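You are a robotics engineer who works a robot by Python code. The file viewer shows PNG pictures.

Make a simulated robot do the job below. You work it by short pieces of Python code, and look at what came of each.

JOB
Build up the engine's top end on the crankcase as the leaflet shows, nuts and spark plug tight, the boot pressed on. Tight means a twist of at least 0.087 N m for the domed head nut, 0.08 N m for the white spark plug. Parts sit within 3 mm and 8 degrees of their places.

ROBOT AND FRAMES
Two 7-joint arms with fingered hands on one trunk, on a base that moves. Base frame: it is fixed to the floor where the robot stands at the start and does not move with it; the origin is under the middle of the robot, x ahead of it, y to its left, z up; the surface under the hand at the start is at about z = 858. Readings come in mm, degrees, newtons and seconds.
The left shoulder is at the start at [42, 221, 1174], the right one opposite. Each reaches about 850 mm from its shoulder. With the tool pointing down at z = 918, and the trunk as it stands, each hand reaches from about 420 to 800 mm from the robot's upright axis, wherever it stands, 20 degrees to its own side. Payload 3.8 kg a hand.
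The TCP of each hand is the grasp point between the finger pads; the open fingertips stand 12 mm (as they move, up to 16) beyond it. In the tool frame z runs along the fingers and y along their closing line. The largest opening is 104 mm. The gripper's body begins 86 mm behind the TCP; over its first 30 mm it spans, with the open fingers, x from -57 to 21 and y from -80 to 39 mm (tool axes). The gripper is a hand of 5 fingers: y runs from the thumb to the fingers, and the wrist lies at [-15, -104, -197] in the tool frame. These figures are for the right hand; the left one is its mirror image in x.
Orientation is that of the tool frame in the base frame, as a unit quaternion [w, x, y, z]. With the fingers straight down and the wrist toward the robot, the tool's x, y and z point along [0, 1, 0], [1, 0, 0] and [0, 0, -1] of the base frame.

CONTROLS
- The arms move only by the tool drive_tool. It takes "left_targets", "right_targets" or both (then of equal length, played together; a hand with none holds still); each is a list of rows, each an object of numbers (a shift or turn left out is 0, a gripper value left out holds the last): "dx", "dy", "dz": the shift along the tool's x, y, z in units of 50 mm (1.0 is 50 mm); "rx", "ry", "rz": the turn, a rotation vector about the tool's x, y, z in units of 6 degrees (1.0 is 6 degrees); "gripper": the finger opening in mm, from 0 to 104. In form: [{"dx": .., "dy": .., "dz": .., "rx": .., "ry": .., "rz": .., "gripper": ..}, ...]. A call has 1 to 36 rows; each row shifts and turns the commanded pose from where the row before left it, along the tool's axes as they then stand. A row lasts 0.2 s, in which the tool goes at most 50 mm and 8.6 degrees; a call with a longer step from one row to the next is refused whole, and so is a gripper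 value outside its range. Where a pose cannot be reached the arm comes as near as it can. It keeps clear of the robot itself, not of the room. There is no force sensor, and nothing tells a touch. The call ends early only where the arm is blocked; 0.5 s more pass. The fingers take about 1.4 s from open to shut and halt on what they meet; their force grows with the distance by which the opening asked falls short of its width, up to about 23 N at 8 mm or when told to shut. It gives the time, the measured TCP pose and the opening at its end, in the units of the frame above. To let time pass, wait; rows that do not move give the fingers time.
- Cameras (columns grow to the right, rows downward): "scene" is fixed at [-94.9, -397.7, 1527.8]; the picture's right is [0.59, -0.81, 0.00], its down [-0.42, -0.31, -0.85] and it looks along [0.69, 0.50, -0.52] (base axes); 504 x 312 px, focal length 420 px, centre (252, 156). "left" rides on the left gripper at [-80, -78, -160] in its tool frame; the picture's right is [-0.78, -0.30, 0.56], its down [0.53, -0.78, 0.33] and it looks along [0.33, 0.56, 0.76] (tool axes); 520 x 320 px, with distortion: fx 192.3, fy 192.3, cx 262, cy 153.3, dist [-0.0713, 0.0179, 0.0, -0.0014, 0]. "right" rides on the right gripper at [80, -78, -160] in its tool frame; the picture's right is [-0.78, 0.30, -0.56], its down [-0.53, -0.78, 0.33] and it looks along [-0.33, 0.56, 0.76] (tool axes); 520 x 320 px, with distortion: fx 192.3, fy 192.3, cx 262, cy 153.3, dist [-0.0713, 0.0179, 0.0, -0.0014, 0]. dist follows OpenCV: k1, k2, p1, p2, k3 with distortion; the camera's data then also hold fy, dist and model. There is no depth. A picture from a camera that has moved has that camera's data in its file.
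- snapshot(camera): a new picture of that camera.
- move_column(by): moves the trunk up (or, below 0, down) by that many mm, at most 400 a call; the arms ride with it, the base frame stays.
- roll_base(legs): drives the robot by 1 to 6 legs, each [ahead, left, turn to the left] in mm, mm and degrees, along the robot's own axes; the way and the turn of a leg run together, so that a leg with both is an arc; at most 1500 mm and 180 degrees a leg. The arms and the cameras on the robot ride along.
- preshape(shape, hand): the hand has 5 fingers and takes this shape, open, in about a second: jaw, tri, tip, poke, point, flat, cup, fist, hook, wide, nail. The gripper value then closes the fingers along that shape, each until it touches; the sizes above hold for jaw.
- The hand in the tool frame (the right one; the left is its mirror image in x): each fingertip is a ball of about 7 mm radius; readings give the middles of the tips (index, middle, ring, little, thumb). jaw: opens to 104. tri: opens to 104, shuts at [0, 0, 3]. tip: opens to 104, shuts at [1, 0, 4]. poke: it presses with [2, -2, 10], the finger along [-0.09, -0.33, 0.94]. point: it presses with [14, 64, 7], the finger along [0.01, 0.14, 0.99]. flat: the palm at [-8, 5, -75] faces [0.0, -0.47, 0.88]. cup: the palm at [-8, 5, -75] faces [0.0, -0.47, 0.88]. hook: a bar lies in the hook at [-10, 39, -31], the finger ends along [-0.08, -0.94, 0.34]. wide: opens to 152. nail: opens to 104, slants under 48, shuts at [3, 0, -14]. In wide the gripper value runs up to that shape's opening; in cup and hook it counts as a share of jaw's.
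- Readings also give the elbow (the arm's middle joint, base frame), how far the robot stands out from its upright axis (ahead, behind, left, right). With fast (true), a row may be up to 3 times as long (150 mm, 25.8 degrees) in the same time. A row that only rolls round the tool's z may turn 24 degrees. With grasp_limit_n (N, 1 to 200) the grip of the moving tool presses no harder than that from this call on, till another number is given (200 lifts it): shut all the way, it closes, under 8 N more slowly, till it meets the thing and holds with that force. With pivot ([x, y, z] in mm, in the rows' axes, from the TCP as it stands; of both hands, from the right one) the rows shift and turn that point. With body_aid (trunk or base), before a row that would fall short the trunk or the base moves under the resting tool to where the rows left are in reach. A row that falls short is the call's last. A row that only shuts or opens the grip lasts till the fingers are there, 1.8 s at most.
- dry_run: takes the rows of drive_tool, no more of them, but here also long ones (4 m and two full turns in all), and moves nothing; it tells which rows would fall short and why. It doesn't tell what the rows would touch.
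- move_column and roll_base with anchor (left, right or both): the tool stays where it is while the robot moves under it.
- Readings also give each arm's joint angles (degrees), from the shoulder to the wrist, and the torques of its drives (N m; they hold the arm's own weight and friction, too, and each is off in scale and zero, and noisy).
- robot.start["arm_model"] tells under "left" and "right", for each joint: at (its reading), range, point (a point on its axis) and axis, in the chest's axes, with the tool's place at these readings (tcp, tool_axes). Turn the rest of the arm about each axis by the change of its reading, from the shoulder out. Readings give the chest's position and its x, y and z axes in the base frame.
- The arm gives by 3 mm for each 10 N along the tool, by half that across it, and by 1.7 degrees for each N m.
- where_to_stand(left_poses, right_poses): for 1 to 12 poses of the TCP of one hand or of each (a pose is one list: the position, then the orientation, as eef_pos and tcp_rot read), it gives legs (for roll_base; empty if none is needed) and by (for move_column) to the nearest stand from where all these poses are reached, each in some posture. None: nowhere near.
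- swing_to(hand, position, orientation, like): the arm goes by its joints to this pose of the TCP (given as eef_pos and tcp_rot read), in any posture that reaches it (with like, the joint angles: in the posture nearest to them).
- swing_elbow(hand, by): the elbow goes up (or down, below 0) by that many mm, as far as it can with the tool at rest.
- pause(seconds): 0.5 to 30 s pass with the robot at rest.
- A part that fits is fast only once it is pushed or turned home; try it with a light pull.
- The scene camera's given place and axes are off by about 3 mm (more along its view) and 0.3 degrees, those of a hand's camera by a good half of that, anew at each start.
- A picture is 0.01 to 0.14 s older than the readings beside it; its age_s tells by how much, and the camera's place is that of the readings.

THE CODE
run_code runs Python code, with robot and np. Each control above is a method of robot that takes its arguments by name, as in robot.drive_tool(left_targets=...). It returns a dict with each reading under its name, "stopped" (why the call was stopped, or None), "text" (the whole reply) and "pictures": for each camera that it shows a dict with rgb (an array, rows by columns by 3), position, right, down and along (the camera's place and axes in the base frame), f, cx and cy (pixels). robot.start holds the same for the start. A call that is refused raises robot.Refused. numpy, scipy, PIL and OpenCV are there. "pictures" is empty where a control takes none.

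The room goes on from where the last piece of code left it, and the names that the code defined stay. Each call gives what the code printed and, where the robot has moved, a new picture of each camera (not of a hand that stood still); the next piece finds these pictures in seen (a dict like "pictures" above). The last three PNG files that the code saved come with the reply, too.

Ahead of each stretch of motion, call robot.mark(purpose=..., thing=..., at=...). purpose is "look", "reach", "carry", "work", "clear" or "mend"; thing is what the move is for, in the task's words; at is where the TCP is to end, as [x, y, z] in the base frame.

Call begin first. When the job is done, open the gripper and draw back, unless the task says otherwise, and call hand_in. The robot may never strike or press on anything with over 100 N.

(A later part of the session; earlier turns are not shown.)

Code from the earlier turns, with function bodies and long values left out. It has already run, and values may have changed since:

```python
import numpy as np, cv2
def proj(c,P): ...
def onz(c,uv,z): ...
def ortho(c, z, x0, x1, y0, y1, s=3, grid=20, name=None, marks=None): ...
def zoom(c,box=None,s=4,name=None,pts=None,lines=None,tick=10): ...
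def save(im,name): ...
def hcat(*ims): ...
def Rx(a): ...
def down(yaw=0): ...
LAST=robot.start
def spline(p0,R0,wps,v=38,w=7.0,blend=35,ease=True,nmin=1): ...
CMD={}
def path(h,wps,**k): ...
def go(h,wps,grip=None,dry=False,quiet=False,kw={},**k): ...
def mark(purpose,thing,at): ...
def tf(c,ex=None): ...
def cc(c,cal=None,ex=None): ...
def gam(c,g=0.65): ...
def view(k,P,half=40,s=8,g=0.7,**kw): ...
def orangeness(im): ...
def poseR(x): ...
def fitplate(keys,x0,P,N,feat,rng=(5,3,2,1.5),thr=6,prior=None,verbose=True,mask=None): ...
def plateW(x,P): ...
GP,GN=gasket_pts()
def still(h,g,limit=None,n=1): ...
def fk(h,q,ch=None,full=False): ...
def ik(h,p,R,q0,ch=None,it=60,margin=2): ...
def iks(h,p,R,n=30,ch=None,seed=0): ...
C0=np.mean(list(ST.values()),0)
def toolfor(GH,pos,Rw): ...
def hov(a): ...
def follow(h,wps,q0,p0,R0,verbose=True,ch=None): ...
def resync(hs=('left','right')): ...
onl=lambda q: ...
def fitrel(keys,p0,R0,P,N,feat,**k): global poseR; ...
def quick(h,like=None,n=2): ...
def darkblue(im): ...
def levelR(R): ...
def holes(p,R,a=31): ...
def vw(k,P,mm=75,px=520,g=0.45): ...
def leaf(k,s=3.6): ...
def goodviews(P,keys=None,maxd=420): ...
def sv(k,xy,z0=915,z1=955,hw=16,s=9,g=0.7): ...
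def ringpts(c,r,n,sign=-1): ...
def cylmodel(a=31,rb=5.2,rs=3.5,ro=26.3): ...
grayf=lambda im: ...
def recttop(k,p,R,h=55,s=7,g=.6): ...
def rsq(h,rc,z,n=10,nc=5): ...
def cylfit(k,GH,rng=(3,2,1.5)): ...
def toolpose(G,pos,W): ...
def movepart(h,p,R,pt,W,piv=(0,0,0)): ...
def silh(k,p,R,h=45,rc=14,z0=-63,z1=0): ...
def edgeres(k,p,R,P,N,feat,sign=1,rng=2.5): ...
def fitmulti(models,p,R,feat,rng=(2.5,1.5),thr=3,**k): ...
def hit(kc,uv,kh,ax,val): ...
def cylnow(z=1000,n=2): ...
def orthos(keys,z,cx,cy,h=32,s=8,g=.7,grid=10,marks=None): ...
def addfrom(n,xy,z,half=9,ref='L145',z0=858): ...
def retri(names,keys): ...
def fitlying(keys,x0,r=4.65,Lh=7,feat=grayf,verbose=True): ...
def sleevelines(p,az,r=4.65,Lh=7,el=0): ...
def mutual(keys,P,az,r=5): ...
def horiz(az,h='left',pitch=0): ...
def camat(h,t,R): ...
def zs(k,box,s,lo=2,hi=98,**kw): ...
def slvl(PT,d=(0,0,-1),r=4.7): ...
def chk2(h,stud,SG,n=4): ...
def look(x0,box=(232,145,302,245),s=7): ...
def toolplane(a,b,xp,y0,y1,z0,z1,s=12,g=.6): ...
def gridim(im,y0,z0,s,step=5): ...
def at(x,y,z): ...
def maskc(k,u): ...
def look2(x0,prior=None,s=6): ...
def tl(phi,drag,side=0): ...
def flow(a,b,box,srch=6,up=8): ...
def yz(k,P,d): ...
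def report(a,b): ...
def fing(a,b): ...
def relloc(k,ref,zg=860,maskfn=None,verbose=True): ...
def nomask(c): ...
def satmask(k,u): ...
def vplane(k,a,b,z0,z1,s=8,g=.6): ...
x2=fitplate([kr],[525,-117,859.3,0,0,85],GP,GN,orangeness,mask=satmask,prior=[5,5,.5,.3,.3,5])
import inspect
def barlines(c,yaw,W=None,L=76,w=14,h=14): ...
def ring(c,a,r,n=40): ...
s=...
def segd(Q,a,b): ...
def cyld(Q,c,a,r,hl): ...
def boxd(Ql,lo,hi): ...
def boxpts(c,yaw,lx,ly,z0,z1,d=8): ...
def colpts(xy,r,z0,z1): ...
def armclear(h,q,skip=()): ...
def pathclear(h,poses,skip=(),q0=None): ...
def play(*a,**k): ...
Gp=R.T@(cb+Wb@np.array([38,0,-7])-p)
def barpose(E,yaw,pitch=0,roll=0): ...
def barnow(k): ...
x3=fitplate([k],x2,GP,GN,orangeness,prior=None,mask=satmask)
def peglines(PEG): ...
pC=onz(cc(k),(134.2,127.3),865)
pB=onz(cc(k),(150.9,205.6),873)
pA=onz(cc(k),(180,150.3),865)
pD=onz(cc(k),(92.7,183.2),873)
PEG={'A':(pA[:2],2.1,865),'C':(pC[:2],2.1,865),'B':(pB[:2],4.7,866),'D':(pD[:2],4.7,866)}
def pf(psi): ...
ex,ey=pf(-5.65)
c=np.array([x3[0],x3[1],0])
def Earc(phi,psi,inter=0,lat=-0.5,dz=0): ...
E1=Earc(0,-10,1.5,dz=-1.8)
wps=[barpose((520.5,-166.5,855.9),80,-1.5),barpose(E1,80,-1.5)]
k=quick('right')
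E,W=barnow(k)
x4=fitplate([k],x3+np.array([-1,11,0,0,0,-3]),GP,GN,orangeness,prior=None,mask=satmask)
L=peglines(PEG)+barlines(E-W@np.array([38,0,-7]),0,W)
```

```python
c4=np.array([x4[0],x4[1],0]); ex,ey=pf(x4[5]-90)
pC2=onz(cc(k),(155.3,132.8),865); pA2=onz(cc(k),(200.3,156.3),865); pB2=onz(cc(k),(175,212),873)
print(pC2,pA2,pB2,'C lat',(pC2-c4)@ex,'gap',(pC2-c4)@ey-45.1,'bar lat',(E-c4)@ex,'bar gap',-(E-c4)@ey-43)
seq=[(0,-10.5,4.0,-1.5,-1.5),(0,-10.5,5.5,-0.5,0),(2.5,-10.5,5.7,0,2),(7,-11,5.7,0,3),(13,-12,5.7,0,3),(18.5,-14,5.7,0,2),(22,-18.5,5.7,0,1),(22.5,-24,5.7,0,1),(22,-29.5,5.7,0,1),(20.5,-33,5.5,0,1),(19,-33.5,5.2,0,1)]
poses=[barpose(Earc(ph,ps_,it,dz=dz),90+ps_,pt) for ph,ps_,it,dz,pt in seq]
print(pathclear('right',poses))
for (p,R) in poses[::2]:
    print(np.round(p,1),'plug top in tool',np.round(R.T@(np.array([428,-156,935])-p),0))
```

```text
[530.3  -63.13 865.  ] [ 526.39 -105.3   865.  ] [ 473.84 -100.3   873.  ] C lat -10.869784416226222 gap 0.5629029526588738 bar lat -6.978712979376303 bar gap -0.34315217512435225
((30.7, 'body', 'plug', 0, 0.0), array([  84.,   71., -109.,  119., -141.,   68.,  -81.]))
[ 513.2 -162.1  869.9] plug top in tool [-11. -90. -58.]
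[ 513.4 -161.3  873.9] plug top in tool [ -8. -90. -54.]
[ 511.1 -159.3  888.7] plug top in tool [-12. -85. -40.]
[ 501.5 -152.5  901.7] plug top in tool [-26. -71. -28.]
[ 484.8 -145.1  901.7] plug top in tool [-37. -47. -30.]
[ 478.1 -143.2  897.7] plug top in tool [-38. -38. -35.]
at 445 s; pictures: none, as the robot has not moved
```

```python
pC=pC2
Ec=CMD['right'][0]+CMD['right'][1]@Gp; E0=Earc(0,-10.7,0,lat=3.5); d=Ec-E0; print('cmd minus contact',d@ex,d@ey,d[2])
it0=d@ey+0.6; la=3.5+(d@ex)*0.5
seq=[(0,-10.7,2.8,-1.5,-1.5),(0,-10.7,4.2,-0.3,0),(2.5,-10.7,4.3,0,2),(7,-11,4.3,0,3),(13,-12,4.3,0,3),(18.5,-14,4.3,0,2),(22,-19,4.3,0,1),(22.5,-25,4.3,0,1),(22,-31,4.3,0,1),(21,-36,4.0,0,1),(19,-38,3.8,0,1)]
poses=[barpose(Earc(ph,ps_,it0+it,lat=la,dz=dz),90+ps_,pt) for ph,ps_,it,dz,pt in seq]
print(pathclear('right',poses))
mark('work','orange gasket (tilt it onto the pin)',poses[-1][0])
play({'right':poses})
k=quick('right'); print(k,LAST['right_fingertips'])
E,W=barnow(k); print(E)
L=peglines(PEG)
save(zoom(gam(k,0.7),(110,90,290,260),s=6,lines=L),'b.png')
```

```text
cmd minus contact -1.6359914547521395 2.673096553813913 -1.7999999999999545
((31.5, 'body', 'plug', 0, 0.0), array([  84.,   70., -109.,  119., -141.,   72.,  -77.]))
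right pos [ 472.3 -142.6  897.3] err [-1.75 -2.43 -0.13] rot err [-0.15  0.3  -0.26] grip 8.8 tri q [  84.   70. -109.  119. -141.   72.  -77.]
t 447.4 stopped None
R322 [[9.1, 11.1, 4.2], [-9.7, 12.0, 4.0], [-25.3, -5.3, -65.4], [-36.8, -5.8, -71.3], [-1.4, -13.6, 3.2]]
[ 483.15 -128.11  884.38]
at 447 s; pictures: scene, right, b.png
```

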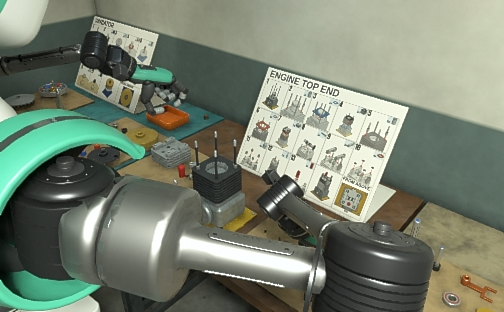

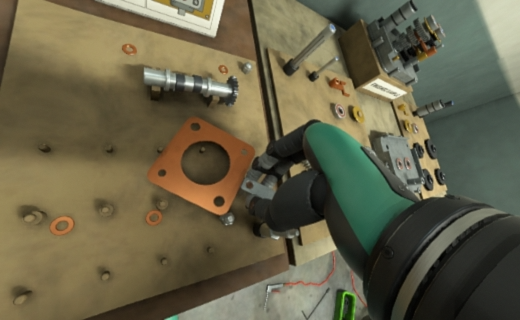

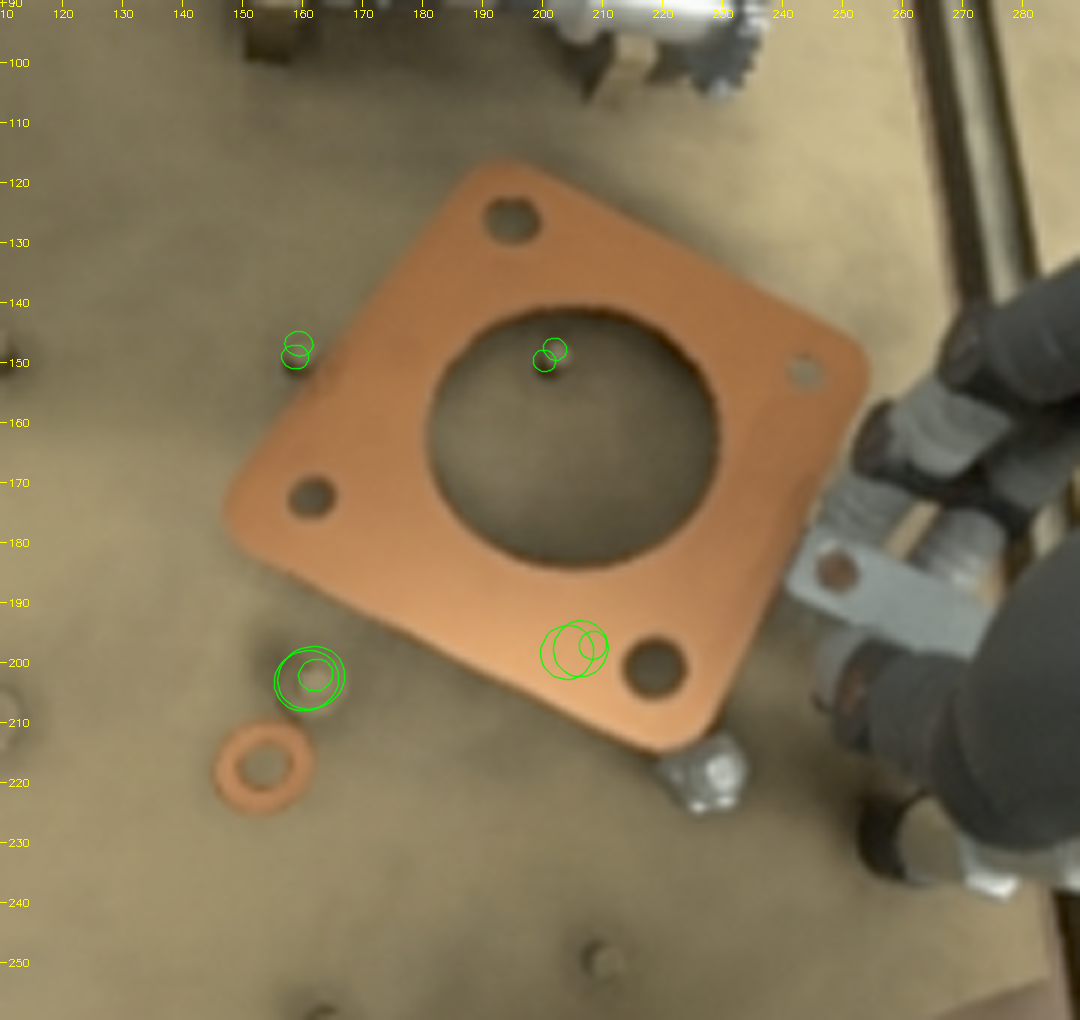

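```python
uvs=[(195,126.3),(161.6,172.4),(218.8,201),(243.8,151.3)]
from scipy.optimize import least_squares
loc=np.array([[31,-31,0],[31,31,0],[-31,31,0],[-31,-31,0.]])
def res(x): 
    W=plateW(x); return (proj(cc(k),x[:3]+loc@W.T)-np.array(uvs)).ravel()
print(plateW(np.array([0,0,0,0,10,52.])))
s=least_squares(res,np.array([515,-100,875,0,15,52.])); print(s.x,s.fun)
x5=fitplate([k],s.x,GP,GN,orangeness,prior=None,mask=satmask)
W5=plateW(x5); print(np.round(W5,3))
for nm,P in (('B',np.array([473.8,-100.3,873])),('C',pC),('barE',E),('bartop',E+W@np.array([0,0,14]))):
    print(nm,np.round(W5.T@(P-x5[:3]),1))
print([np.round(x5[:3]+W5@np.array([a,b,-1.5]),1) for a,b in ((43,-43),(43,43),(-43,43),(-43,-43))])
```

```text
Traceback (most recent call last):
  File "code264", line 6, in <module>
    print(plateW(np.array([0,0,0,0,10,52.])))
          ~~~~~~^^^^^^^^^^^^^^^^^^^^^^^^^^^^
TypeError: plateW() missing 1 required positional argument: 'P'
at 447 s; pictures: none, as the robot has not moved
```

```python
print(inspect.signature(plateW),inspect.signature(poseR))
def res(x): return (proj(cc(k),plateW(x,loc))-np.array(uvs)).ravel()
s=least_squares(res,np.array([515,-100,875,0,15,52.])); print(s.x,s.fun)
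x5=fitplate([k],s.x,GP,GN,orangeness,prior=None,mask=satmask)
def pW(x): 
    Q=plateW(x,np.vstack([np.zeros(3),np.eye(3)])); return (Q[1:]-Q[0]).T
W5=pW(x5); print(np.round(W5,3))
for nm,P in (('B',np.array([473.8,-100.3,873])),('C',pC),('barE',E),('bartop',E+W@np.array([0,0,14]))):
    print(nm,np.round(W5.T@(P-x5[:3]),1))
print([np.round(x5[:3]+W5@np.array([a,b,-1.5]),1) for a,b in ((43,-43),(43,43),(-43,43),(-43,-43))])
```

```text
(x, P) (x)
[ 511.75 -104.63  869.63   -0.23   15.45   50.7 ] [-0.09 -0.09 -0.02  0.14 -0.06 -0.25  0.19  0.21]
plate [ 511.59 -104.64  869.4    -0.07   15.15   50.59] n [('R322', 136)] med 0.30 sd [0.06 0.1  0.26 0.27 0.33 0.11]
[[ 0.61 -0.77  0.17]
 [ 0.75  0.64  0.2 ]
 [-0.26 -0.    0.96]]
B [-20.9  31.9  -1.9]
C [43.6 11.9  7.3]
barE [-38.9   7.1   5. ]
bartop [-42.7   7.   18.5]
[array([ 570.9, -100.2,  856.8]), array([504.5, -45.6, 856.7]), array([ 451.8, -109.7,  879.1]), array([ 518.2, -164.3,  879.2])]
at 447 s; pictures: none, as the robot has not moved
```

```python
p0,R0=CMD['right']; ex,ey=pf(-39)
ps=[(p0-ey*4+[0,0,-1],R0),(p0-ey*8+[0,0,-1],R0),(p0-ey*12+ex*2+[0,0,1],R0),(p0-ey*13+ex*6+[0,0,10],R0),(p0-ey*11+ex*12+[0,0,24],R0)]
print(pathclear('right',ps))
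mark('clear','cap bar away from the orange gasket',ps[-1][0])
play({'right':ps})
k=quick('right'); print(k,LAST['right_fingertips'])
E,W=barnow(k); print(E)
L=barlines(E-W@np.array([38,0,-7]),0,W)
save(zoom(gam(k,0.7),(130,100,310,260),s=6,lines=L),'b.png')
```

```text
((48.8, 'body', 'plug', 0, 0.0), array([  86.,   73., -108.,  121., -138.,   72.,  -81.]))
right pos [ 475.4 -156.9  920.5] err [-1.05 -0.63 -0.93] rot err [ 0.21  0.08 -0.18] grip 8.7 tri q [  86.   74. -107.  121. -138.   72.  -81.]
t 448.8 stopped None
R323 [[9.4, 12.1, 4.1], [-10.8, 10.7, 4.5], [-25.3, -5.3, -65.4], [-36.8, -5.8, -71.3], [1.2, -12.8, 3.4]]
[ 486.25 -142.28  907.73]
at 449 s; pictures: scene, right, b.png
```

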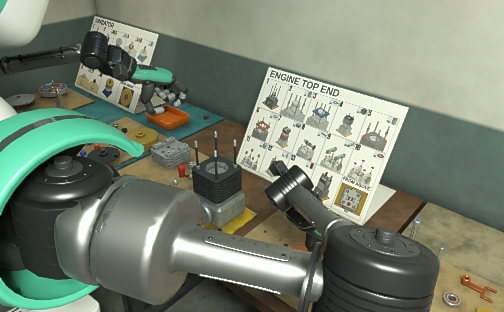

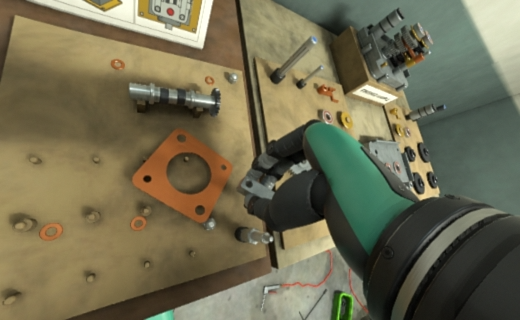

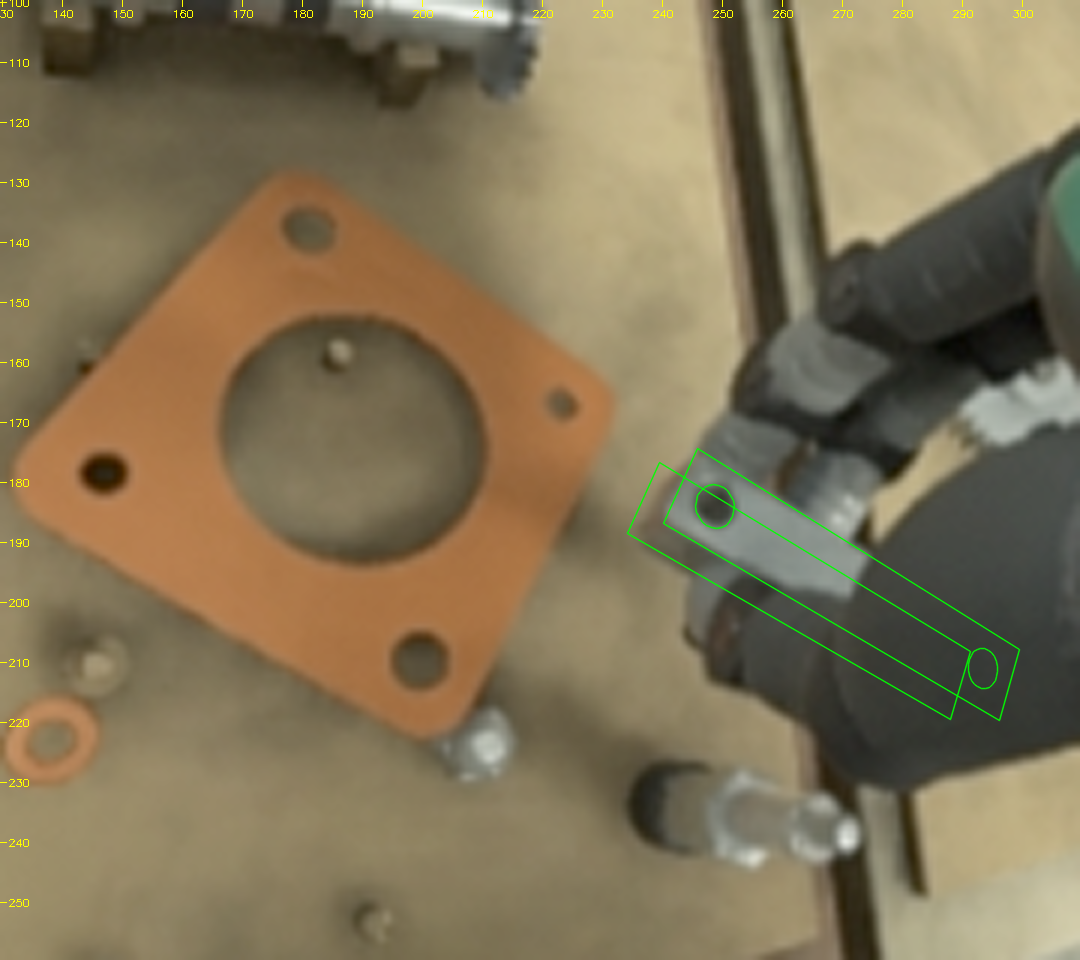

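```python
uvs=[(181,137.7),(146.8,178.4),(199.5,209.7),(223.2,166.8)]
s=least_squares(res,x5); print(s.x,s.fun)
x6=fitplate([k],s.x,GP,GN,orangeness,prior=None,mask=satmask)
W6=pW(x6); print(np.round(W6,3))
for nm,P in (('B',np.array([473.8,-100.3,873])),('C',pC),('A',pA2)):
    print(nm,np.round(W6.T@(P-x6[:3]),1))
print([np.round(x6[:3]+W6@np.array([a,b,-1.5]),1) for a,b in ((43,-43),(43,43),(-43,43),(-43,-43))])
save(ortho(gam(k,0.7),857.5,400,680,-210,60,s=3,grid=20),'a.png')
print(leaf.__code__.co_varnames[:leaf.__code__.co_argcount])
```

```text
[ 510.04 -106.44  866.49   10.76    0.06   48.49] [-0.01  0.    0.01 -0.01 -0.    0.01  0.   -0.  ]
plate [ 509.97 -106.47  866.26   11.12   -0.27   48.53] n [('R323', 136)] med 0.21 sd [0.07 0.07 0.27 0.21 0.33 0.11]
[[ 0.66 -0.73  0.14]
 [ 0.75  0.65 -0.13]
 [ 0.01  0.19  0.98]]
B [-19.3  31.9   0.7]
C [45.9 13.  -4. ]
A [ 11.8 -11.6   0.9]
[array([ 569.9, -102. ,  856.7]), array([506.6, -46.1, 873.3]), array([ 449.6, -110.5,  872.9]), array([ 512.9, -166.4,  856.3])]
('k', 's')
at 449 s; pictures: a.png
```

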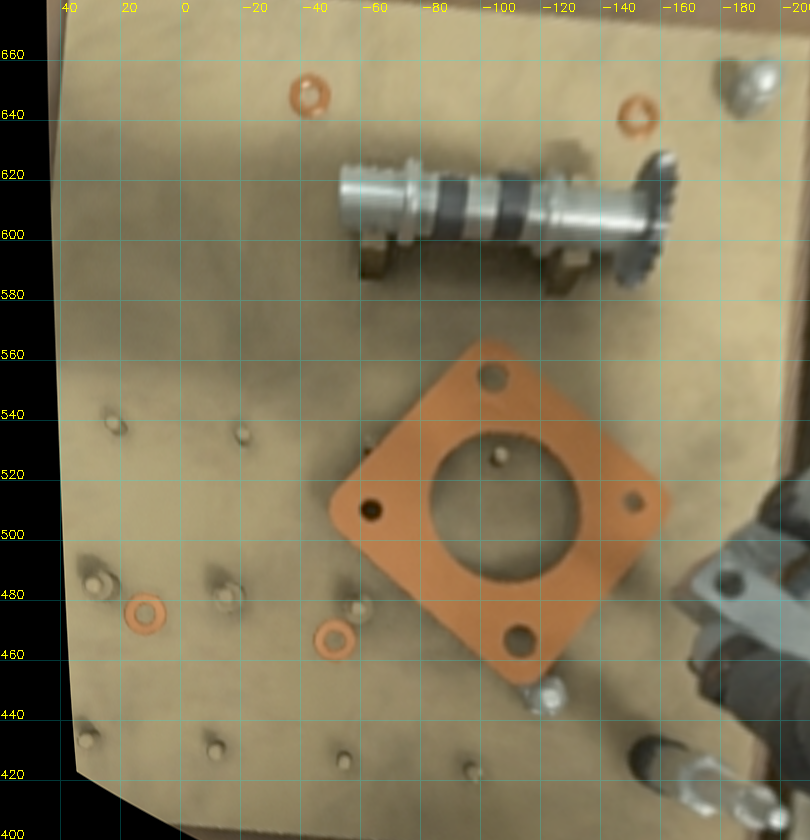

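```python
w1=barpose((515,-100,905),62); w2=barpose((562,0,885),83); w3=barpose((567.3,15.9,864),85); w4=barpose((567.3,15.9,856.8),85)
ps=path('right',[w1,w2,w3],v=32,w=7)+[barpose((567.3,15.9,860),85),w4]
print(len(ps),pathclear('right',ps))
assert pathclear('right',ps)[0][0]>10
mark('carry','cap bar back to the tray',w4[0])
play({'right':ps})
k=quick('right'); E,W=barnow(k); print(k,E)
save(view(k,E,half=60,s=8,lines=barlines(E-W@np.array([38,0,-7]),0,W)),'a.png')
```

```text
10 ((15.9, 'camera', 'studs', 7, 0.0), array([  82.,   44., -108.,   98., -137.,   56., -101.]))
right pos [567.9  -1.6 872.4] err [1.74 0.36 2.4 ] rot err [ 0.09  0.35 -0.01] grip 8.7 tri q [  84.   44. -109.   98. -135.   56. -101.]
t 451.1 stopped None
R324 [569.05  16.35 859.32]
at 451 s; pictures: scene, right, a.png
```

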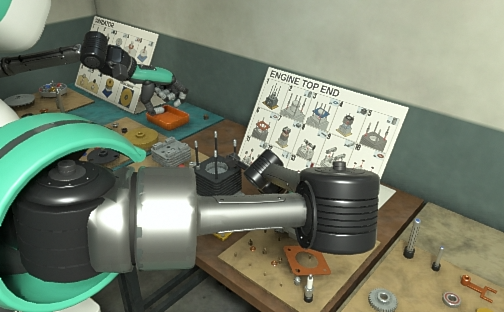

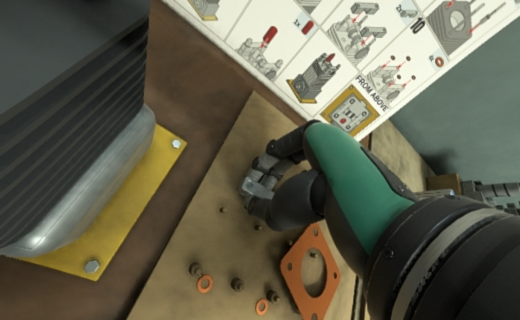

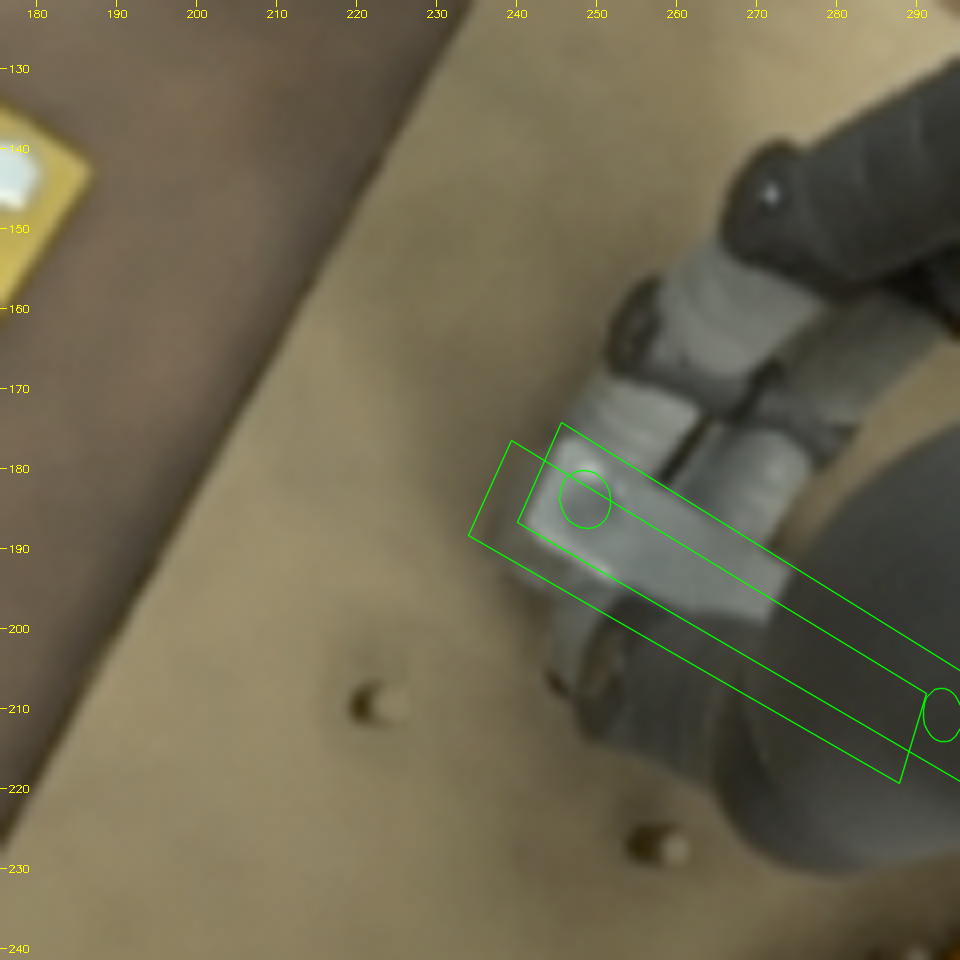

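```python
p0,R0=CMD['right']
Rg=down(-41.5)@Rx(8); pg=np.array([485.9,-85.1,874.9])
ps=[(p0+[0,0,-1.2],R0),(p0+[0,0,-1.2],R0),(p0+[0,0,-1.2],R0)]
ps+=spline(ps[-1][0],R0,[(p0+[-2,-3,24],None),((510,-62,905),down(-33)@Rx(7)),(pg+[0,1,15],Rg)],v=28,w=7)
print(len(ps),pathclear('right',ps))
mark('reach','orange gasket',pg)
play({'right':ps},{'right':[0]+[31]*(len(ps)-1)})
k=quick('right'); print(k,LAST['right_fingertips'])
x7=fitplate([k],x6,GP,GN,orangeness,prior=None,mask=satmask)
save(view(k,pg,half=75,s=7),'a.png')
```

```text
11 ((16.0, 'camera', 'studs', 0, 0.0), array([  84.,   58., -108.,  115., -134.,   77.,  -70.]))
right pos [485.7 -81.5 891.2] err [-0.2  2.6  1.3] rot err [-0.13  0.11  0.02] grip 33.1 tri q [  84.   58. -108.  115. -134.   78.  -70.]
t 454.6 stopped None
R325 [[8.3, 22.6, 4.3], [-7.4, 23.3, 3.1], [-24.6, -7.0, -55.3], [-36.4, -9.1, -61.8], [0.0, -23.8, 2.2]]
plate [ 510.21 -104.51  867.63   11.21    0.01   48.38] n [('R325', 99)] med 0.29 sd [0.09 0.28 0.52 0.3  0.28 0.15]
at 455 s; pictures: scene, right, a.png
```

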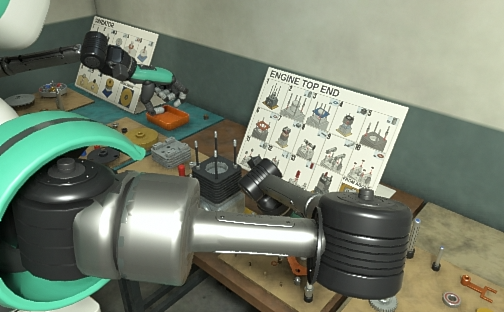

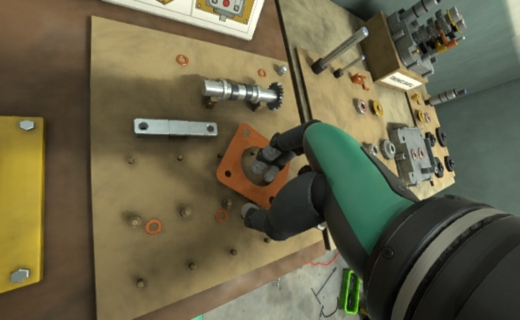

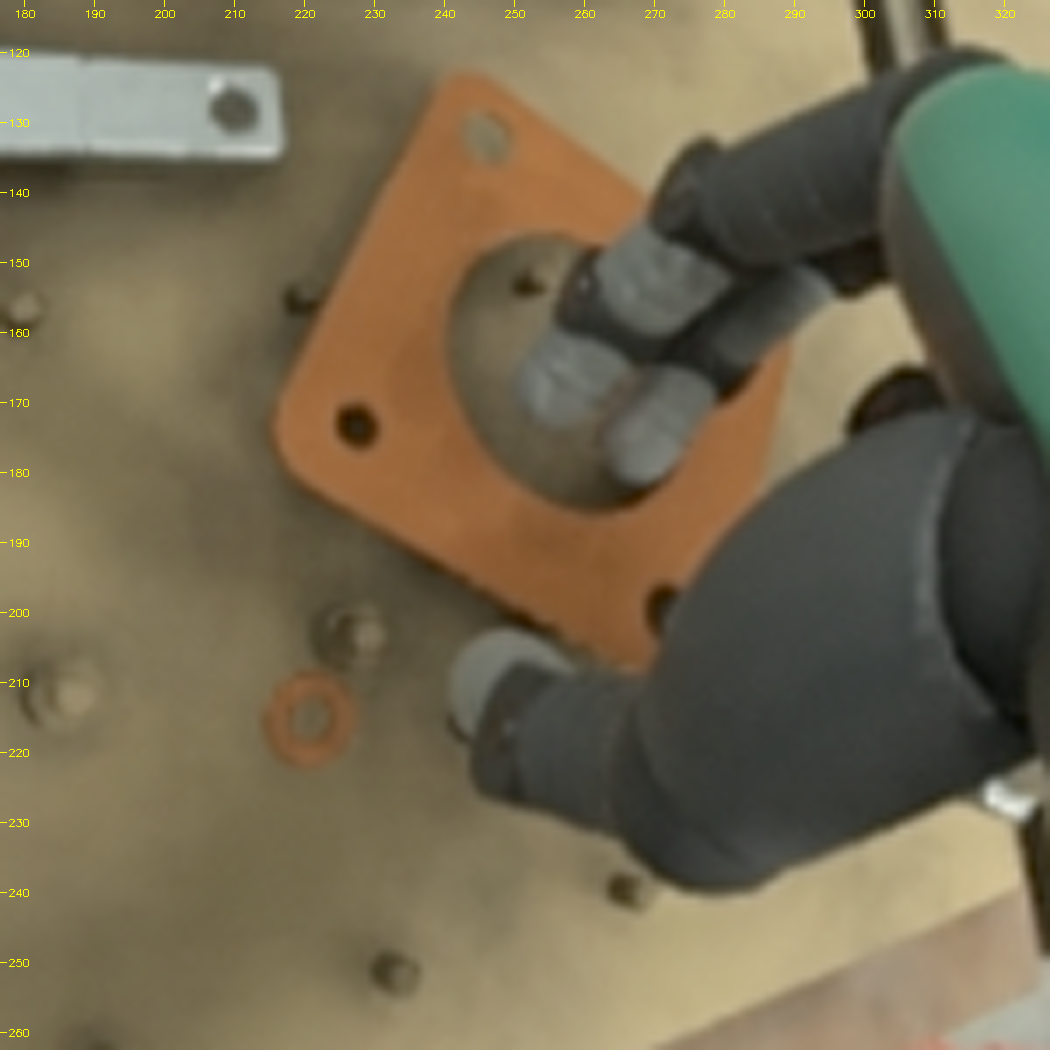

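```python
go('right',[((486.2,-85.3,873.8),Rg)],v=7)
k=quick('right'); print(k,LAST['right_fingertips'])
x8=fitplate([k],x7,GP,GN,orangeness,prior=None,mask=satmask)
p,R=tf(k)
def rimtool(x,k):
    p,R=tf(k); W=pW(x)
    return [np.round(R.T@(x[:3]+W@np.array(v)-p),1) for v in ((0,43,-0.75),(9,23.9,-0.75),(-9,23.9,-0.75),(0,0,-0.75))]
print(rimtool(x8,k)); print(rimtool(x7,k))
save(view(k,pg,half=60,s=8),'a.png')
```

```text
right pos [487.2 -84.4 873.9] err [1.  0.9 0.1] rot err [0.02 0.05 0.01] grip 33.1 tri q [  82.   57. -108.  113. -136.   76.  -70.]
t 455.8 stopped None
R326 [[8.3, 22.6, 4.3], [-7.4, 23.3, 3.1], [-24.6, -7.0, -55.3], [-36.4, -9.1, -61.8], [0.0, -23.8, 2.2]]
plate [ 510.52 -105.6   866.83   10.69   -0.03   48.61] n [('R326', 95)] med 0.29 sd [0.09 0.28 0.48 0.27 0.25 0.14]
[array([ -0.5, -10.8,   1.3]), array([8.5, 8.3, 2.2]), array([-9.5,  8.3,  2.3]), array([-0.4, 32.2,  3.4])]
[array([  0.3, -11.8,   0.3]), array([9.2, 7.2, 1.4]), array([-8.8,  7.2,  1.4]), array([ 0.2, 31.1,  2.7])]
at 456 s; pictures: scene, right, a.png
```

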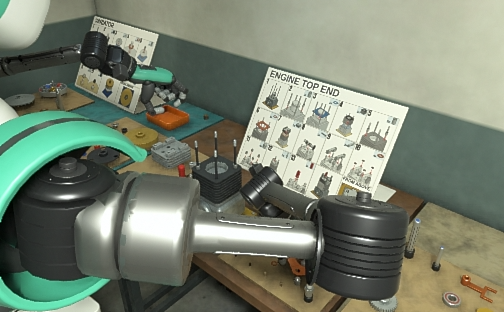

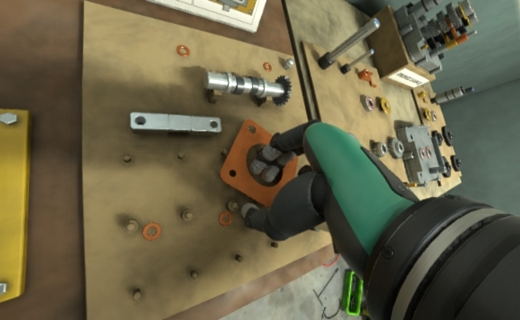

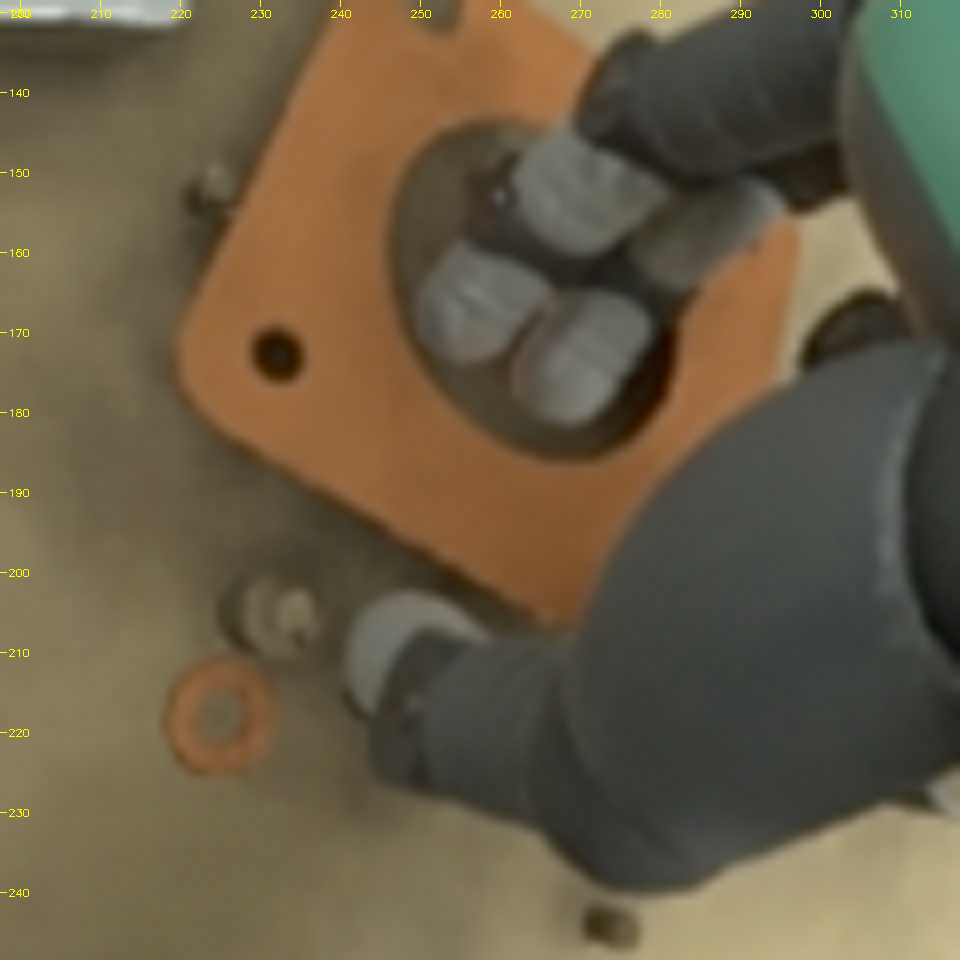

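```python
still('right',0,5)
k=quick('right'); print(k,LAST['right_fingertips'])
x9=fitplate([k],x8,GP,GN,orangeness,prior=None,mask=satmask); print(rimtool(x9,k))
save(view(k,pg,half=60,s=7),'a.png')
```

```text
right pos [487.3 -84.6 874. ] err [1.1 0.7 0.2] rot err [0.02 0.05 0.01] grip 11.6 tri q [  82.   57. -108.  113. -136.   76.  -70.]
t 457.3 stopped None
   tips [8.3, 9.9, 2.6] [-9.2, 9.8, 3.0] [-0.1, -10.3, 2.3]
R327 [[8.3, 9.9, 2.6], [-9.2, 9.8, 3.0], [-25.2, -7.6, -59.3], [-36.3, -8.2, -65.5], [-0.1, -10.3, 2.3]]
plate [ 515.2  -105.6   871.64   18.03    0.71   51.66] n [('R327', 87)] med 0.29 sd [0.1  0.3  0.49 0.23 0.26 0.17]
[array([ 0.5, -7.6, -9.3]), array([10.5, 10.7, -5.8]), array([-7.5, 11.7, -6.1]), array([ 2.8, 34.7, -1.7])]
at 457 s; pictures: scene, right, a.png
```

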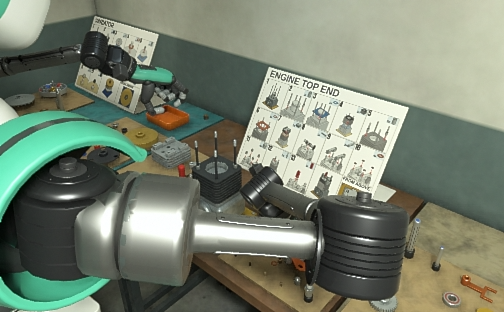

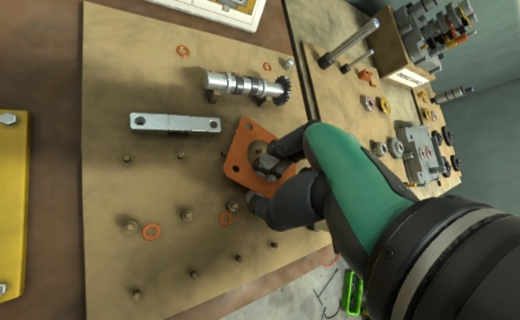

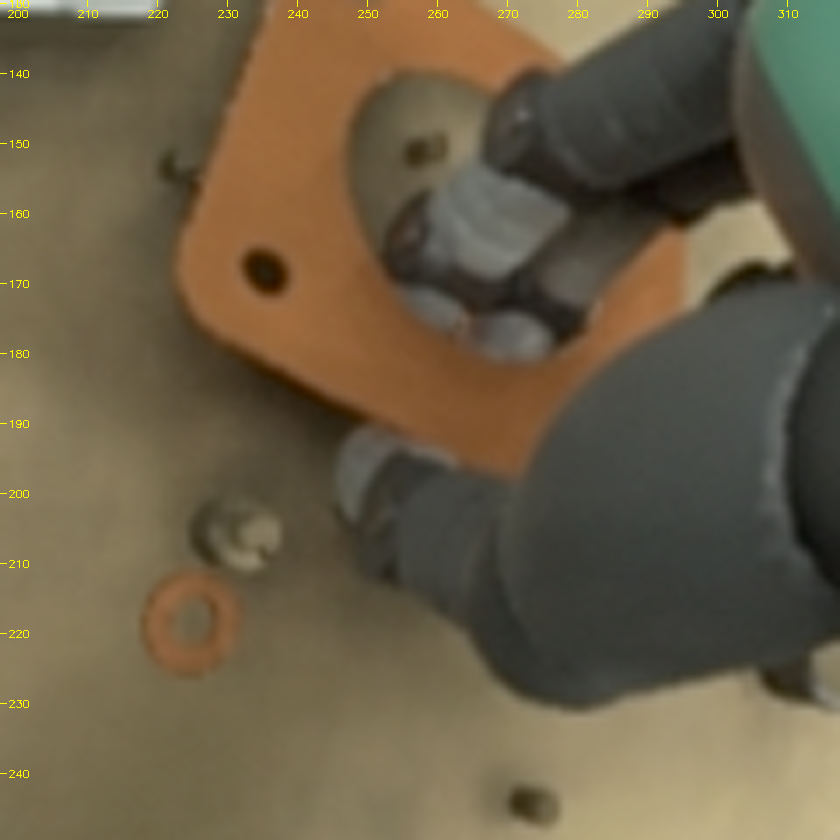

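```python
p0,R0=CMD['right']
mark('carry','orange gasket',p0+[0,0,15])
go('right',[(p0+[0,0,15],R0)],v=6)
k=quick('right'); print(k,LAST['right_fingertips'])
save(view(k,p0+[0,0,15],half=60,s=7),'a.png')
for rl in (18,28):
    xx=x9.copy(); xx[2]+=15-(rl-18)*0.6; xx[3]=rl
    x10=fitplate([k],xx,GP,GN,orangeness,prior=None,mask=satmask); print(rimtool(x10,k))
```

```text
right pos [486.4 -84.2 890.3] err [0.2 1.1 1.5] rot err [0.02 0.05 0.01] grip 10.0 tri q [  84.   58. -108.  114. -135.   77.  -70.]
t 458.6 stopped None
R328 [[9.4, 8.9, 3.1], [-9.0, 9.2, 3.5], [-25.3, -6.4, -61.1], [-36.5, -7.0, -67.4], [0.2, -8.9, 2.1]]
plate [ 510.8  -102.    883.31   33.02    0.11   51.49] n [('R328', 86)] med 0.30 sd [0.13 0.34 0.61 0.18 0.28 0.24]
[array([  1. ,  -8.5, -14.8]), array([10.8,  8.3, -6.6]), array([-7.2,  9.3, -6.8]), array([ 2.8, 30.4,  3.4])]
plate [ 510.82 -102.06  883.18   32.98    0.1    51.5 ] n [('R328', 86)] med 0.31 sd [0.13 0.35 0.62 0.18 0.28 0.24]
[array([  0.9,  -8.4, -14.6]), array([10.7,  8.4, -6.5]), array([-7.2,  9.3, -6.7]), array([ 2.8, 30.5,  3.5])]
at 459 s; pictures: scene, right, a.png
```

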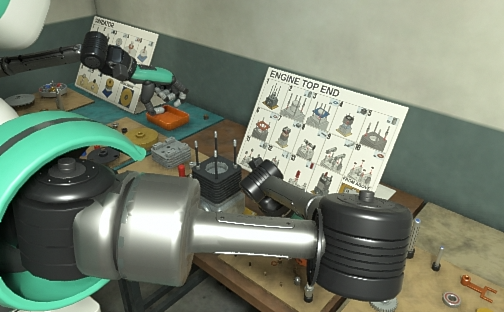

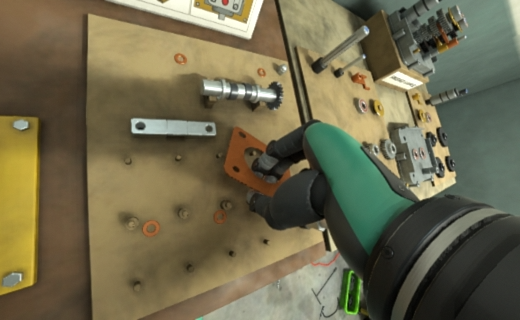

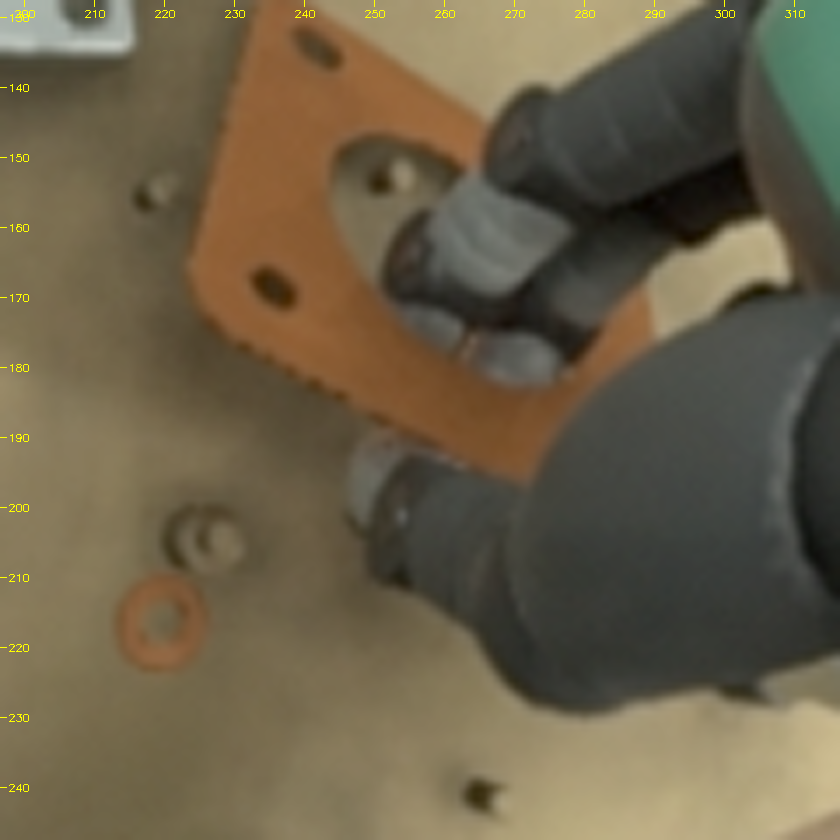

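```python
def hp(yaw,pitch): return down(yaw)@Rx(-pitch)   # pitch 90: fingers on top, thumb beneath, pointing along yaw
print(np.round(hp(85.2,90),2))
ey0=np.array([np.sin(np.radians(4.8)),np.cos(np.radians(4.8)),0]); ex0=np.array([ey0[1],-ey0[0],0])
C3=np.array([C0[0],C0[1],0])
qn=np.array(LAST['right_joint angles'])
for z in (1075,1045,1025):
    pT=C3-37.5*ey0+[0,0,z]
    for q in iks('right',pT,hp(85.2,90),n=10)[:6]: print(z,np.round(q),armclear('right',q)[:2])
ps=[]
for t in np.linspace(0,1,22):
    p=(1-t)**2*np.array([539,-124,940])+2*t*(1-t)*np.array([560,-90,1110])+t*t*(C3-37.5*ey0+[0,0,1085])
    ps.append((p,hp(-38.5+123.7*t,90*min(1,t*1.5))))
q=qn
for p,R in ps[::1]:
    q,e=ik('right',p,R,q); print(np.round(p),np.round(q),round(e,1),armclear('right',q)[0])
```

```text
[[-1.    0.    0.08]
 [ 0.08  0.    1.  ]
 [ 0.    1.   -0.  ]]
1075 [  52.   38.  -76.   70. -157.  -77. -131.] [(52.2, 'fore', 'plug'), (68.8, 'wrist', 'cam')]
1075 [ 56.  39. -82.  70.  28.  78.  47.] [(55.9, 'fore', 'plug'), (69.0, 'wrist', 'cam')]
1075 [  29.   23.  -30.   70.  162.  -76. -108.] [(33.5, 'fore', 'plug'), (59.8, 'wrist', 'cam')]
1075 [  54.   39.  -80.   70. -153.  -77. -133.] [(54.6, 'fore', 'plug'), (69.0, 'wrist', 'cam')]
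1075 [  25.   14.  -16.   70.  147.  -79. -100.] [(39.3, 'fore', 'plug'), (57.0, 'wrist', 'cam')]
1075 [  29.  -20.   32.   70.   98. -105.  -84.] [(54.1, 'wrist', 'cam'), (73.0, 'fore', 'cam')]
1045 [  52.   35.  -80.   64. -156.  -81. -133.] [(33.1, 'fore', 'plug'), (46.3, 'wrist', 'cam')]
1045 [ 54.  35. -83.  64.  27.  82.  46.] [(35.3, 'fore', 'plug'), (45.9, 'wrist', 'cam')]
1045 [ 26. -10.  18.  64. 111. -99. -91.] [(37.2, 'wrist', 'cam'), (52.0, 'fore', 'cam')]
1045 [  53.   35.  -81.   64. -154.  -81. -133.] [(34.0, 'fore', 'plug'), (46.1, 'wrist', 'cam')]
1045 [  25.   12.  -16.   64.  146.  -84. -103.] [(32.3, 'fore', 'plug'), (43.2, 'wrist', 'cam')]
1045 [  31.  -19.   36.   64.   94. -109.  -89.] [(36.5, 'wrist', 'cam'), (52.0, 'fore', 'cam')]
1025 [  70.   30. -118.   59. -127.  -93. -145.] [(25.9, 'wrist', 'cam'), (41.4, 'j7', 'cam')]
1025 [ 48.  32. -74.  59.  19.  83.  49.] [(18.0, 'fore', 'plug'), (32.2, 'wrist', 'cam')]
1025 [  28.   15.  -23.   59.  153.  -85. -109.] [(24.8, 'fore', 'plug'), (38.0, 'wrist', 'cam')]
1025 [  52.   32.  -82.   59. -155.  -84. -134.] [(22.1, 'fore', 'plug'), (30.7, 'wrist', 'cam')]
1025 [  27.   14.  -21.   59.  151.  -85. -108.] [(26.6, 'fore', 'plug'), (38.0, 'wrist', 'cam')]
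1025 [  32.  -18.   37.   59.   93. -110.  -92.] [(34.1, 'wrist', 'cam'), (41.4, 'j7', 'cam')]
[ 539. -124.  940.] [  89.   60. -106.  111. -137.   77.  -79.] 0.0 (95.2, 'body', 'plug')
[ 541. -120.  956.] [  90.   62. -108.  116. -145.   76.  -79.] 0.0 (101.4, 'body', 'plug')
[ 543. -116.  971.] [  91.   65. -109.  121. -154.   75.  -80.] 0.0 (105.4, 'camera', 'studs')
[ 544. -111.  985.] [ 104.   64. -125.  125. -161.   71.  -74.] 0.0 (109.0, 'body', 'plug')
[ 545. -105.  998.] [ 122.   57. -145.  127. -162.   66.  -66.] 0.1 (114.1, 'camera', 'studs')
[ 546.  -98. 1010.] [ 125.   59. -145.  128. -162.   64.  -70.] 0.2 (121.7, 'camera', 'studs')
[ 547.  -90. 1021.] [ 128.   63. -145.  129. -162.   58.  -76.] 0.3 (141.1, 'camera', 'studs')
[ 547.  -82. 1032.] [ -11.   23.    5.  129. -162.   33. -170.] 0.1 (108.1, 'body', 'plug')
[ 547.  -73. 1041.] [ -14.   26.    4.  128. -162.   22. -170.] 0.0 (106.0, 'body', 'plug')
[ 547.  -63. 1050.] [ -15.   31.    2.  125. -160.   10. -170.] 0.0 (103.6, 'body', 'plug')
[ 547.  -52. 1058.] [ -14.   38.   -2.  121. -155.   -4. -169.] 0.0 (96.4, 'j7', 'plug')
[ 546.  -40. 1065.] [ -11.   44.   -7.  116. -154.  -16. -166.] 0.0 (79.7, 'j7', 'plug')
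[ 545.  -28. 1071.] [  -6.   47.  -13.  111. -154.  -28. -162.] 0.0 (60.6, 'j7', 'plug')
[ 544.  -15. 1076.] [   0.   47.  -20.  104. -156.  -39. -158.] 0.0 (38.3, 'wrist', 'plug')
[ 543.   -1. 1080.] [   7.   45.  -26.   97. -159.  -49. -153.] 0.0 (13.0, 'wrist', 'plug')
[ 541.   14. 1083.] [  12.   46.  -30.   95. -161.  -52. -147.] 0.0 (11.9, 'wrist', 'plug')
[ 540.   30. 1086.] [  18.   47.  -36.   92. -161.  -55. -144.] 0.0 (13.5, 'wrist', 'plug')
[ 537.   46. 1087.] [  24.   47.  -43.   89. -161.  -58. -140.] 0.0 (20.2, 'wrist', 'plug')
[ 535.   63. 1088.] [  31.   47.  -51.   86. -161.  -62. -137.] 0.0 (31.5, 'wrist', 'plug')
[ 533.   81. 1088.] [  38.   45.  -57.   82. -161.  -66. -134.] 0.0 (40.5, 'fore', 'plug')
[ 530.  100. 1087.] [  44.   42.  -64.   77. -161.  -70. -131.] 0.0 (47.5, 'fore', 'plug')
[ 527.  120. 1085.] [  49.   38.  -70.   72. -161.  -74. -128.] 0.0 (55.8, 'fore', 'plug')
at 459 s; pictures: none, as the robot has not moved
```

```python
p0,R0=CMD['right']
qs,e=ik('right',np.array([539,-124,1040.]),down(-38.5),qn); print(np.round(qs))
for yawf in (85.2,60):
    pT=C3-37.5*ey0+[0,0,1085]
    qf,e=ik('right',pT,hp(yawf,90),np.array([60,45,-90,75,-145,-75,-135.])); print('final',yawf,np.round(qf),e)
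    for t in np.linspace(0,1,9):
        q=qs+(qf-qs)*t; P,T=fk('right',q); print('  ',np.round(P),'x',np.round(T[:,0],2),'z',np.round(T[:,2],2),armclear('right',q)[0])
def testpath(yawf,n=26,pk=1.5,mid=(560,-90,1130),yk=1.0):
    ps=[(np.array([515,-105,930.]),down(-38.5)@Rx(4)),(np.array([539,-124,950.]),down(-38.5)),(np.array([539,-124,990.]),down(-38.5))]
    for t in np.linspace(0,1,n)[1:]:
        p=(1-t)**2*np.array([539,-124,990])+2*t*(1-t)*np.array(mid)+t*t*(C3-37.5*ey0+[0,0,1085])
        ps.append((p,hp(-38.5+(yawf+38.5)*min(1,t*yk),90*min(1,t*pk))))
    return ps
for yawf,pk,yk in ((85.2,1.5,1),(85.2,1,1),(85.2,1,1.3),(60,1.3,1),(60,1,1)):
    print('==',yawf,pk,yk); r=play({'right':testpath(yawf,pk=pk,yk=yk)},dry=True)
```

```text
[  99.   63. -101.  116. -127.   85.  -86.]
final 85.2 [  61.   40.  -89.   72. -146.  -78. -136.] 2.998979789085686e-05
   [ 539. -124. 1040.] x [0.62 0.78 0.  ] z [-0. -0. -1.] (174.4, 'camera', 'studs')
   [ 589.  -69. 1024.] x [0.39 0.9  0.18] z [ 0.09  0.16 -0.98] (158.0, 'camera', 'studs')
   [ 624.  -13. 1021.] x [0.11 0.93 0.34] z [ 0.17  0.32 -0.93] (136.5, 'body', 'studs')
   [ 644.   39. 1026.] x [-0.18  0.88  0.45] z [ 0.22  0.48 -0.85] (111.9, 'body', 'studs')
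   [ 648.   82. 1039.] x [-0.45  0.75  0.49] z [ 0.26  0.63 -0.73] (92.5, 'body', 'studs')
   [ 636.  113. 1054.] x [-0.68  0.57  0.45] z [ 0.26  0.77 -0.58] (77.7, 'body', 'studs')
   [ 610.  131. 1069.] x [-0.85  0.39  0.35] z [ 0.23  0.88 -0.41] (69.9, 'body', 'studs')
   [ 573.  133. 1080.] x [-0.96  0.21  0.19] z [ 0.17  0.96 -0.21] (75.5, 'body', 'studs')
   [ 527.  120. 1085.] x [-1.    0.08  0.  ] z [ 0.08  1.   -0.  ] (67.5, 'fore', 'plug')
final 60 [  49.   50.  -81.   94. -132.  -60. -167.] 3.5999041693979677e-06
   [ 539. -124. 1040.] x [0.62 0.78 0.  ] z [-0. -0. -1.] (174.4, 'camera', 'studs')
   [ 564.  -65. 1013.] x [0.35 0.93 0.13] z [ 0.02  0.13 -0.99] (147.6, 'camera', 'studs')
   [579.  -7. 999.] x [0.05 0.96 0.27] z [ 0.06  0.26 -0.96] (127.0, 'camera', 'studs')
   [586.  46. 996.] x [-0.24  0.9   0.37] z [ 0.11  0.4  -0.91] (93.5, 'body', 'studs')
   [ 585.   90. 1003.] x [-0.49  0.77  0.41] z [ 0.17  0.54 -0.82] (63.8, 'body', 'studs')
   [ 578.  121. 1019.] x [-0.68  0.63  0.37] z [ 0.25  0.68 -0.69] (52.0, 'body', 'studs')
   [ 566.  138. 1041.] x [-0.81  0.52  0.27] z [ 0.34  0.8  -0.5 ] (55.1, 'body', 'studs')
   [ 549.  137. 1064.] x [-0.87  0.47  0.13] z [ 0.42  0.87 -0.27] (58.0, 'body', 'studs')
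   [ 527.  120. 1085.] x [-0.87  0.5   0.  ] z [ 0.5   0.87 -0.  ] (61.0, 'fore', 'plug')
== 85.2 1.5 1
right hand would fall short: row 8, 9, 10, 11, 12, 13, 14, 15, 16, 17, 18, 19, 20, 21, 22, 23, 24, 25, 26, 27, 28 (row 8: joint 5 at its end (1 is at the shoulder); short by 4.0 mm and 3.0 degrees; another posture of the arm reaches the last pose; with body_aid the robot looks for a place from which the rows are in reach)
right fingertips at the last pose, as now bent (base frame): [[519.0, 124.0, 1093.0], [537.0, 122.0, 1094.0], [548.0, 57.0, 1079.0], [558.0, 50.0, 1078.0], [528.0, 122.0, 1076.0]]
== 85.2 1 1
every row is in reach
right fingertips at the last pose, as now bent (base frame): [[519.0, 124.0, 1093.0], [537.0, 122.0, 1094.0], [547.0, 57.0, 1079.0], [558.0, 50.0, 1078.0], [528.0, 122.0, 1076.0]]
== 85.2 1 1.3
every row is in reach
right fingertips at the last pose, as now bent (base frame): [[519.0, 124.0, 1093.0], [537.0, 122.0, 1094.0], [548.0, 57.0, 1079.0], [558.0, 50.0, 1078.0], [528.0, 122.0, 1076.0]]
== 60 1.3 1
right hand would fall short: row 9, 10, 11, 12, 13, 14, 15, 16, 17, 18, 19, 20, 21, 22, 23, 24, 25, 26, 27, 28 (row 9: joint 5 at its end (1 is at the shoulder); short by 3.0 mm and 2.0 degrees; another posture of the arm reaches the last pose; with body_aid the robot looks for a place from which the rows are in reach)
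right fingertips at the last pose, as now bent (base frame): [[522.0, 127.0, 1093.0], [537.0, 118.0, 1094.0], [519.0, 55.0, 1079.0], [525.0, 44.0, 1078.0], [529.0, 122.0, 1076.0]]
== 60 1 1
right hand would fall short: row 11, 12, 13, 14, 15, 16, 17, 18, 19, 20, 21, 22, 23, 24, 25, 26, 27, 28 (row 11: joint 5 at its end (1 is at the shoulder); short by 7.0 mm and 4.0 degrees; another posture of the arm reaches the last pose; with body_aid the robot looks for a place from which the rows are in reach)
right fingertips at the last pose, as now bent (base frame): [[522.0, 127.0, 1093.0], [537.0, 118.0, 1094.0], [519.0, 55.0, 1079.0], [526.0, 44.0, 1078.0], [529.0, 122.0, 1076.0]]
at 459 s; pictures: scene
```

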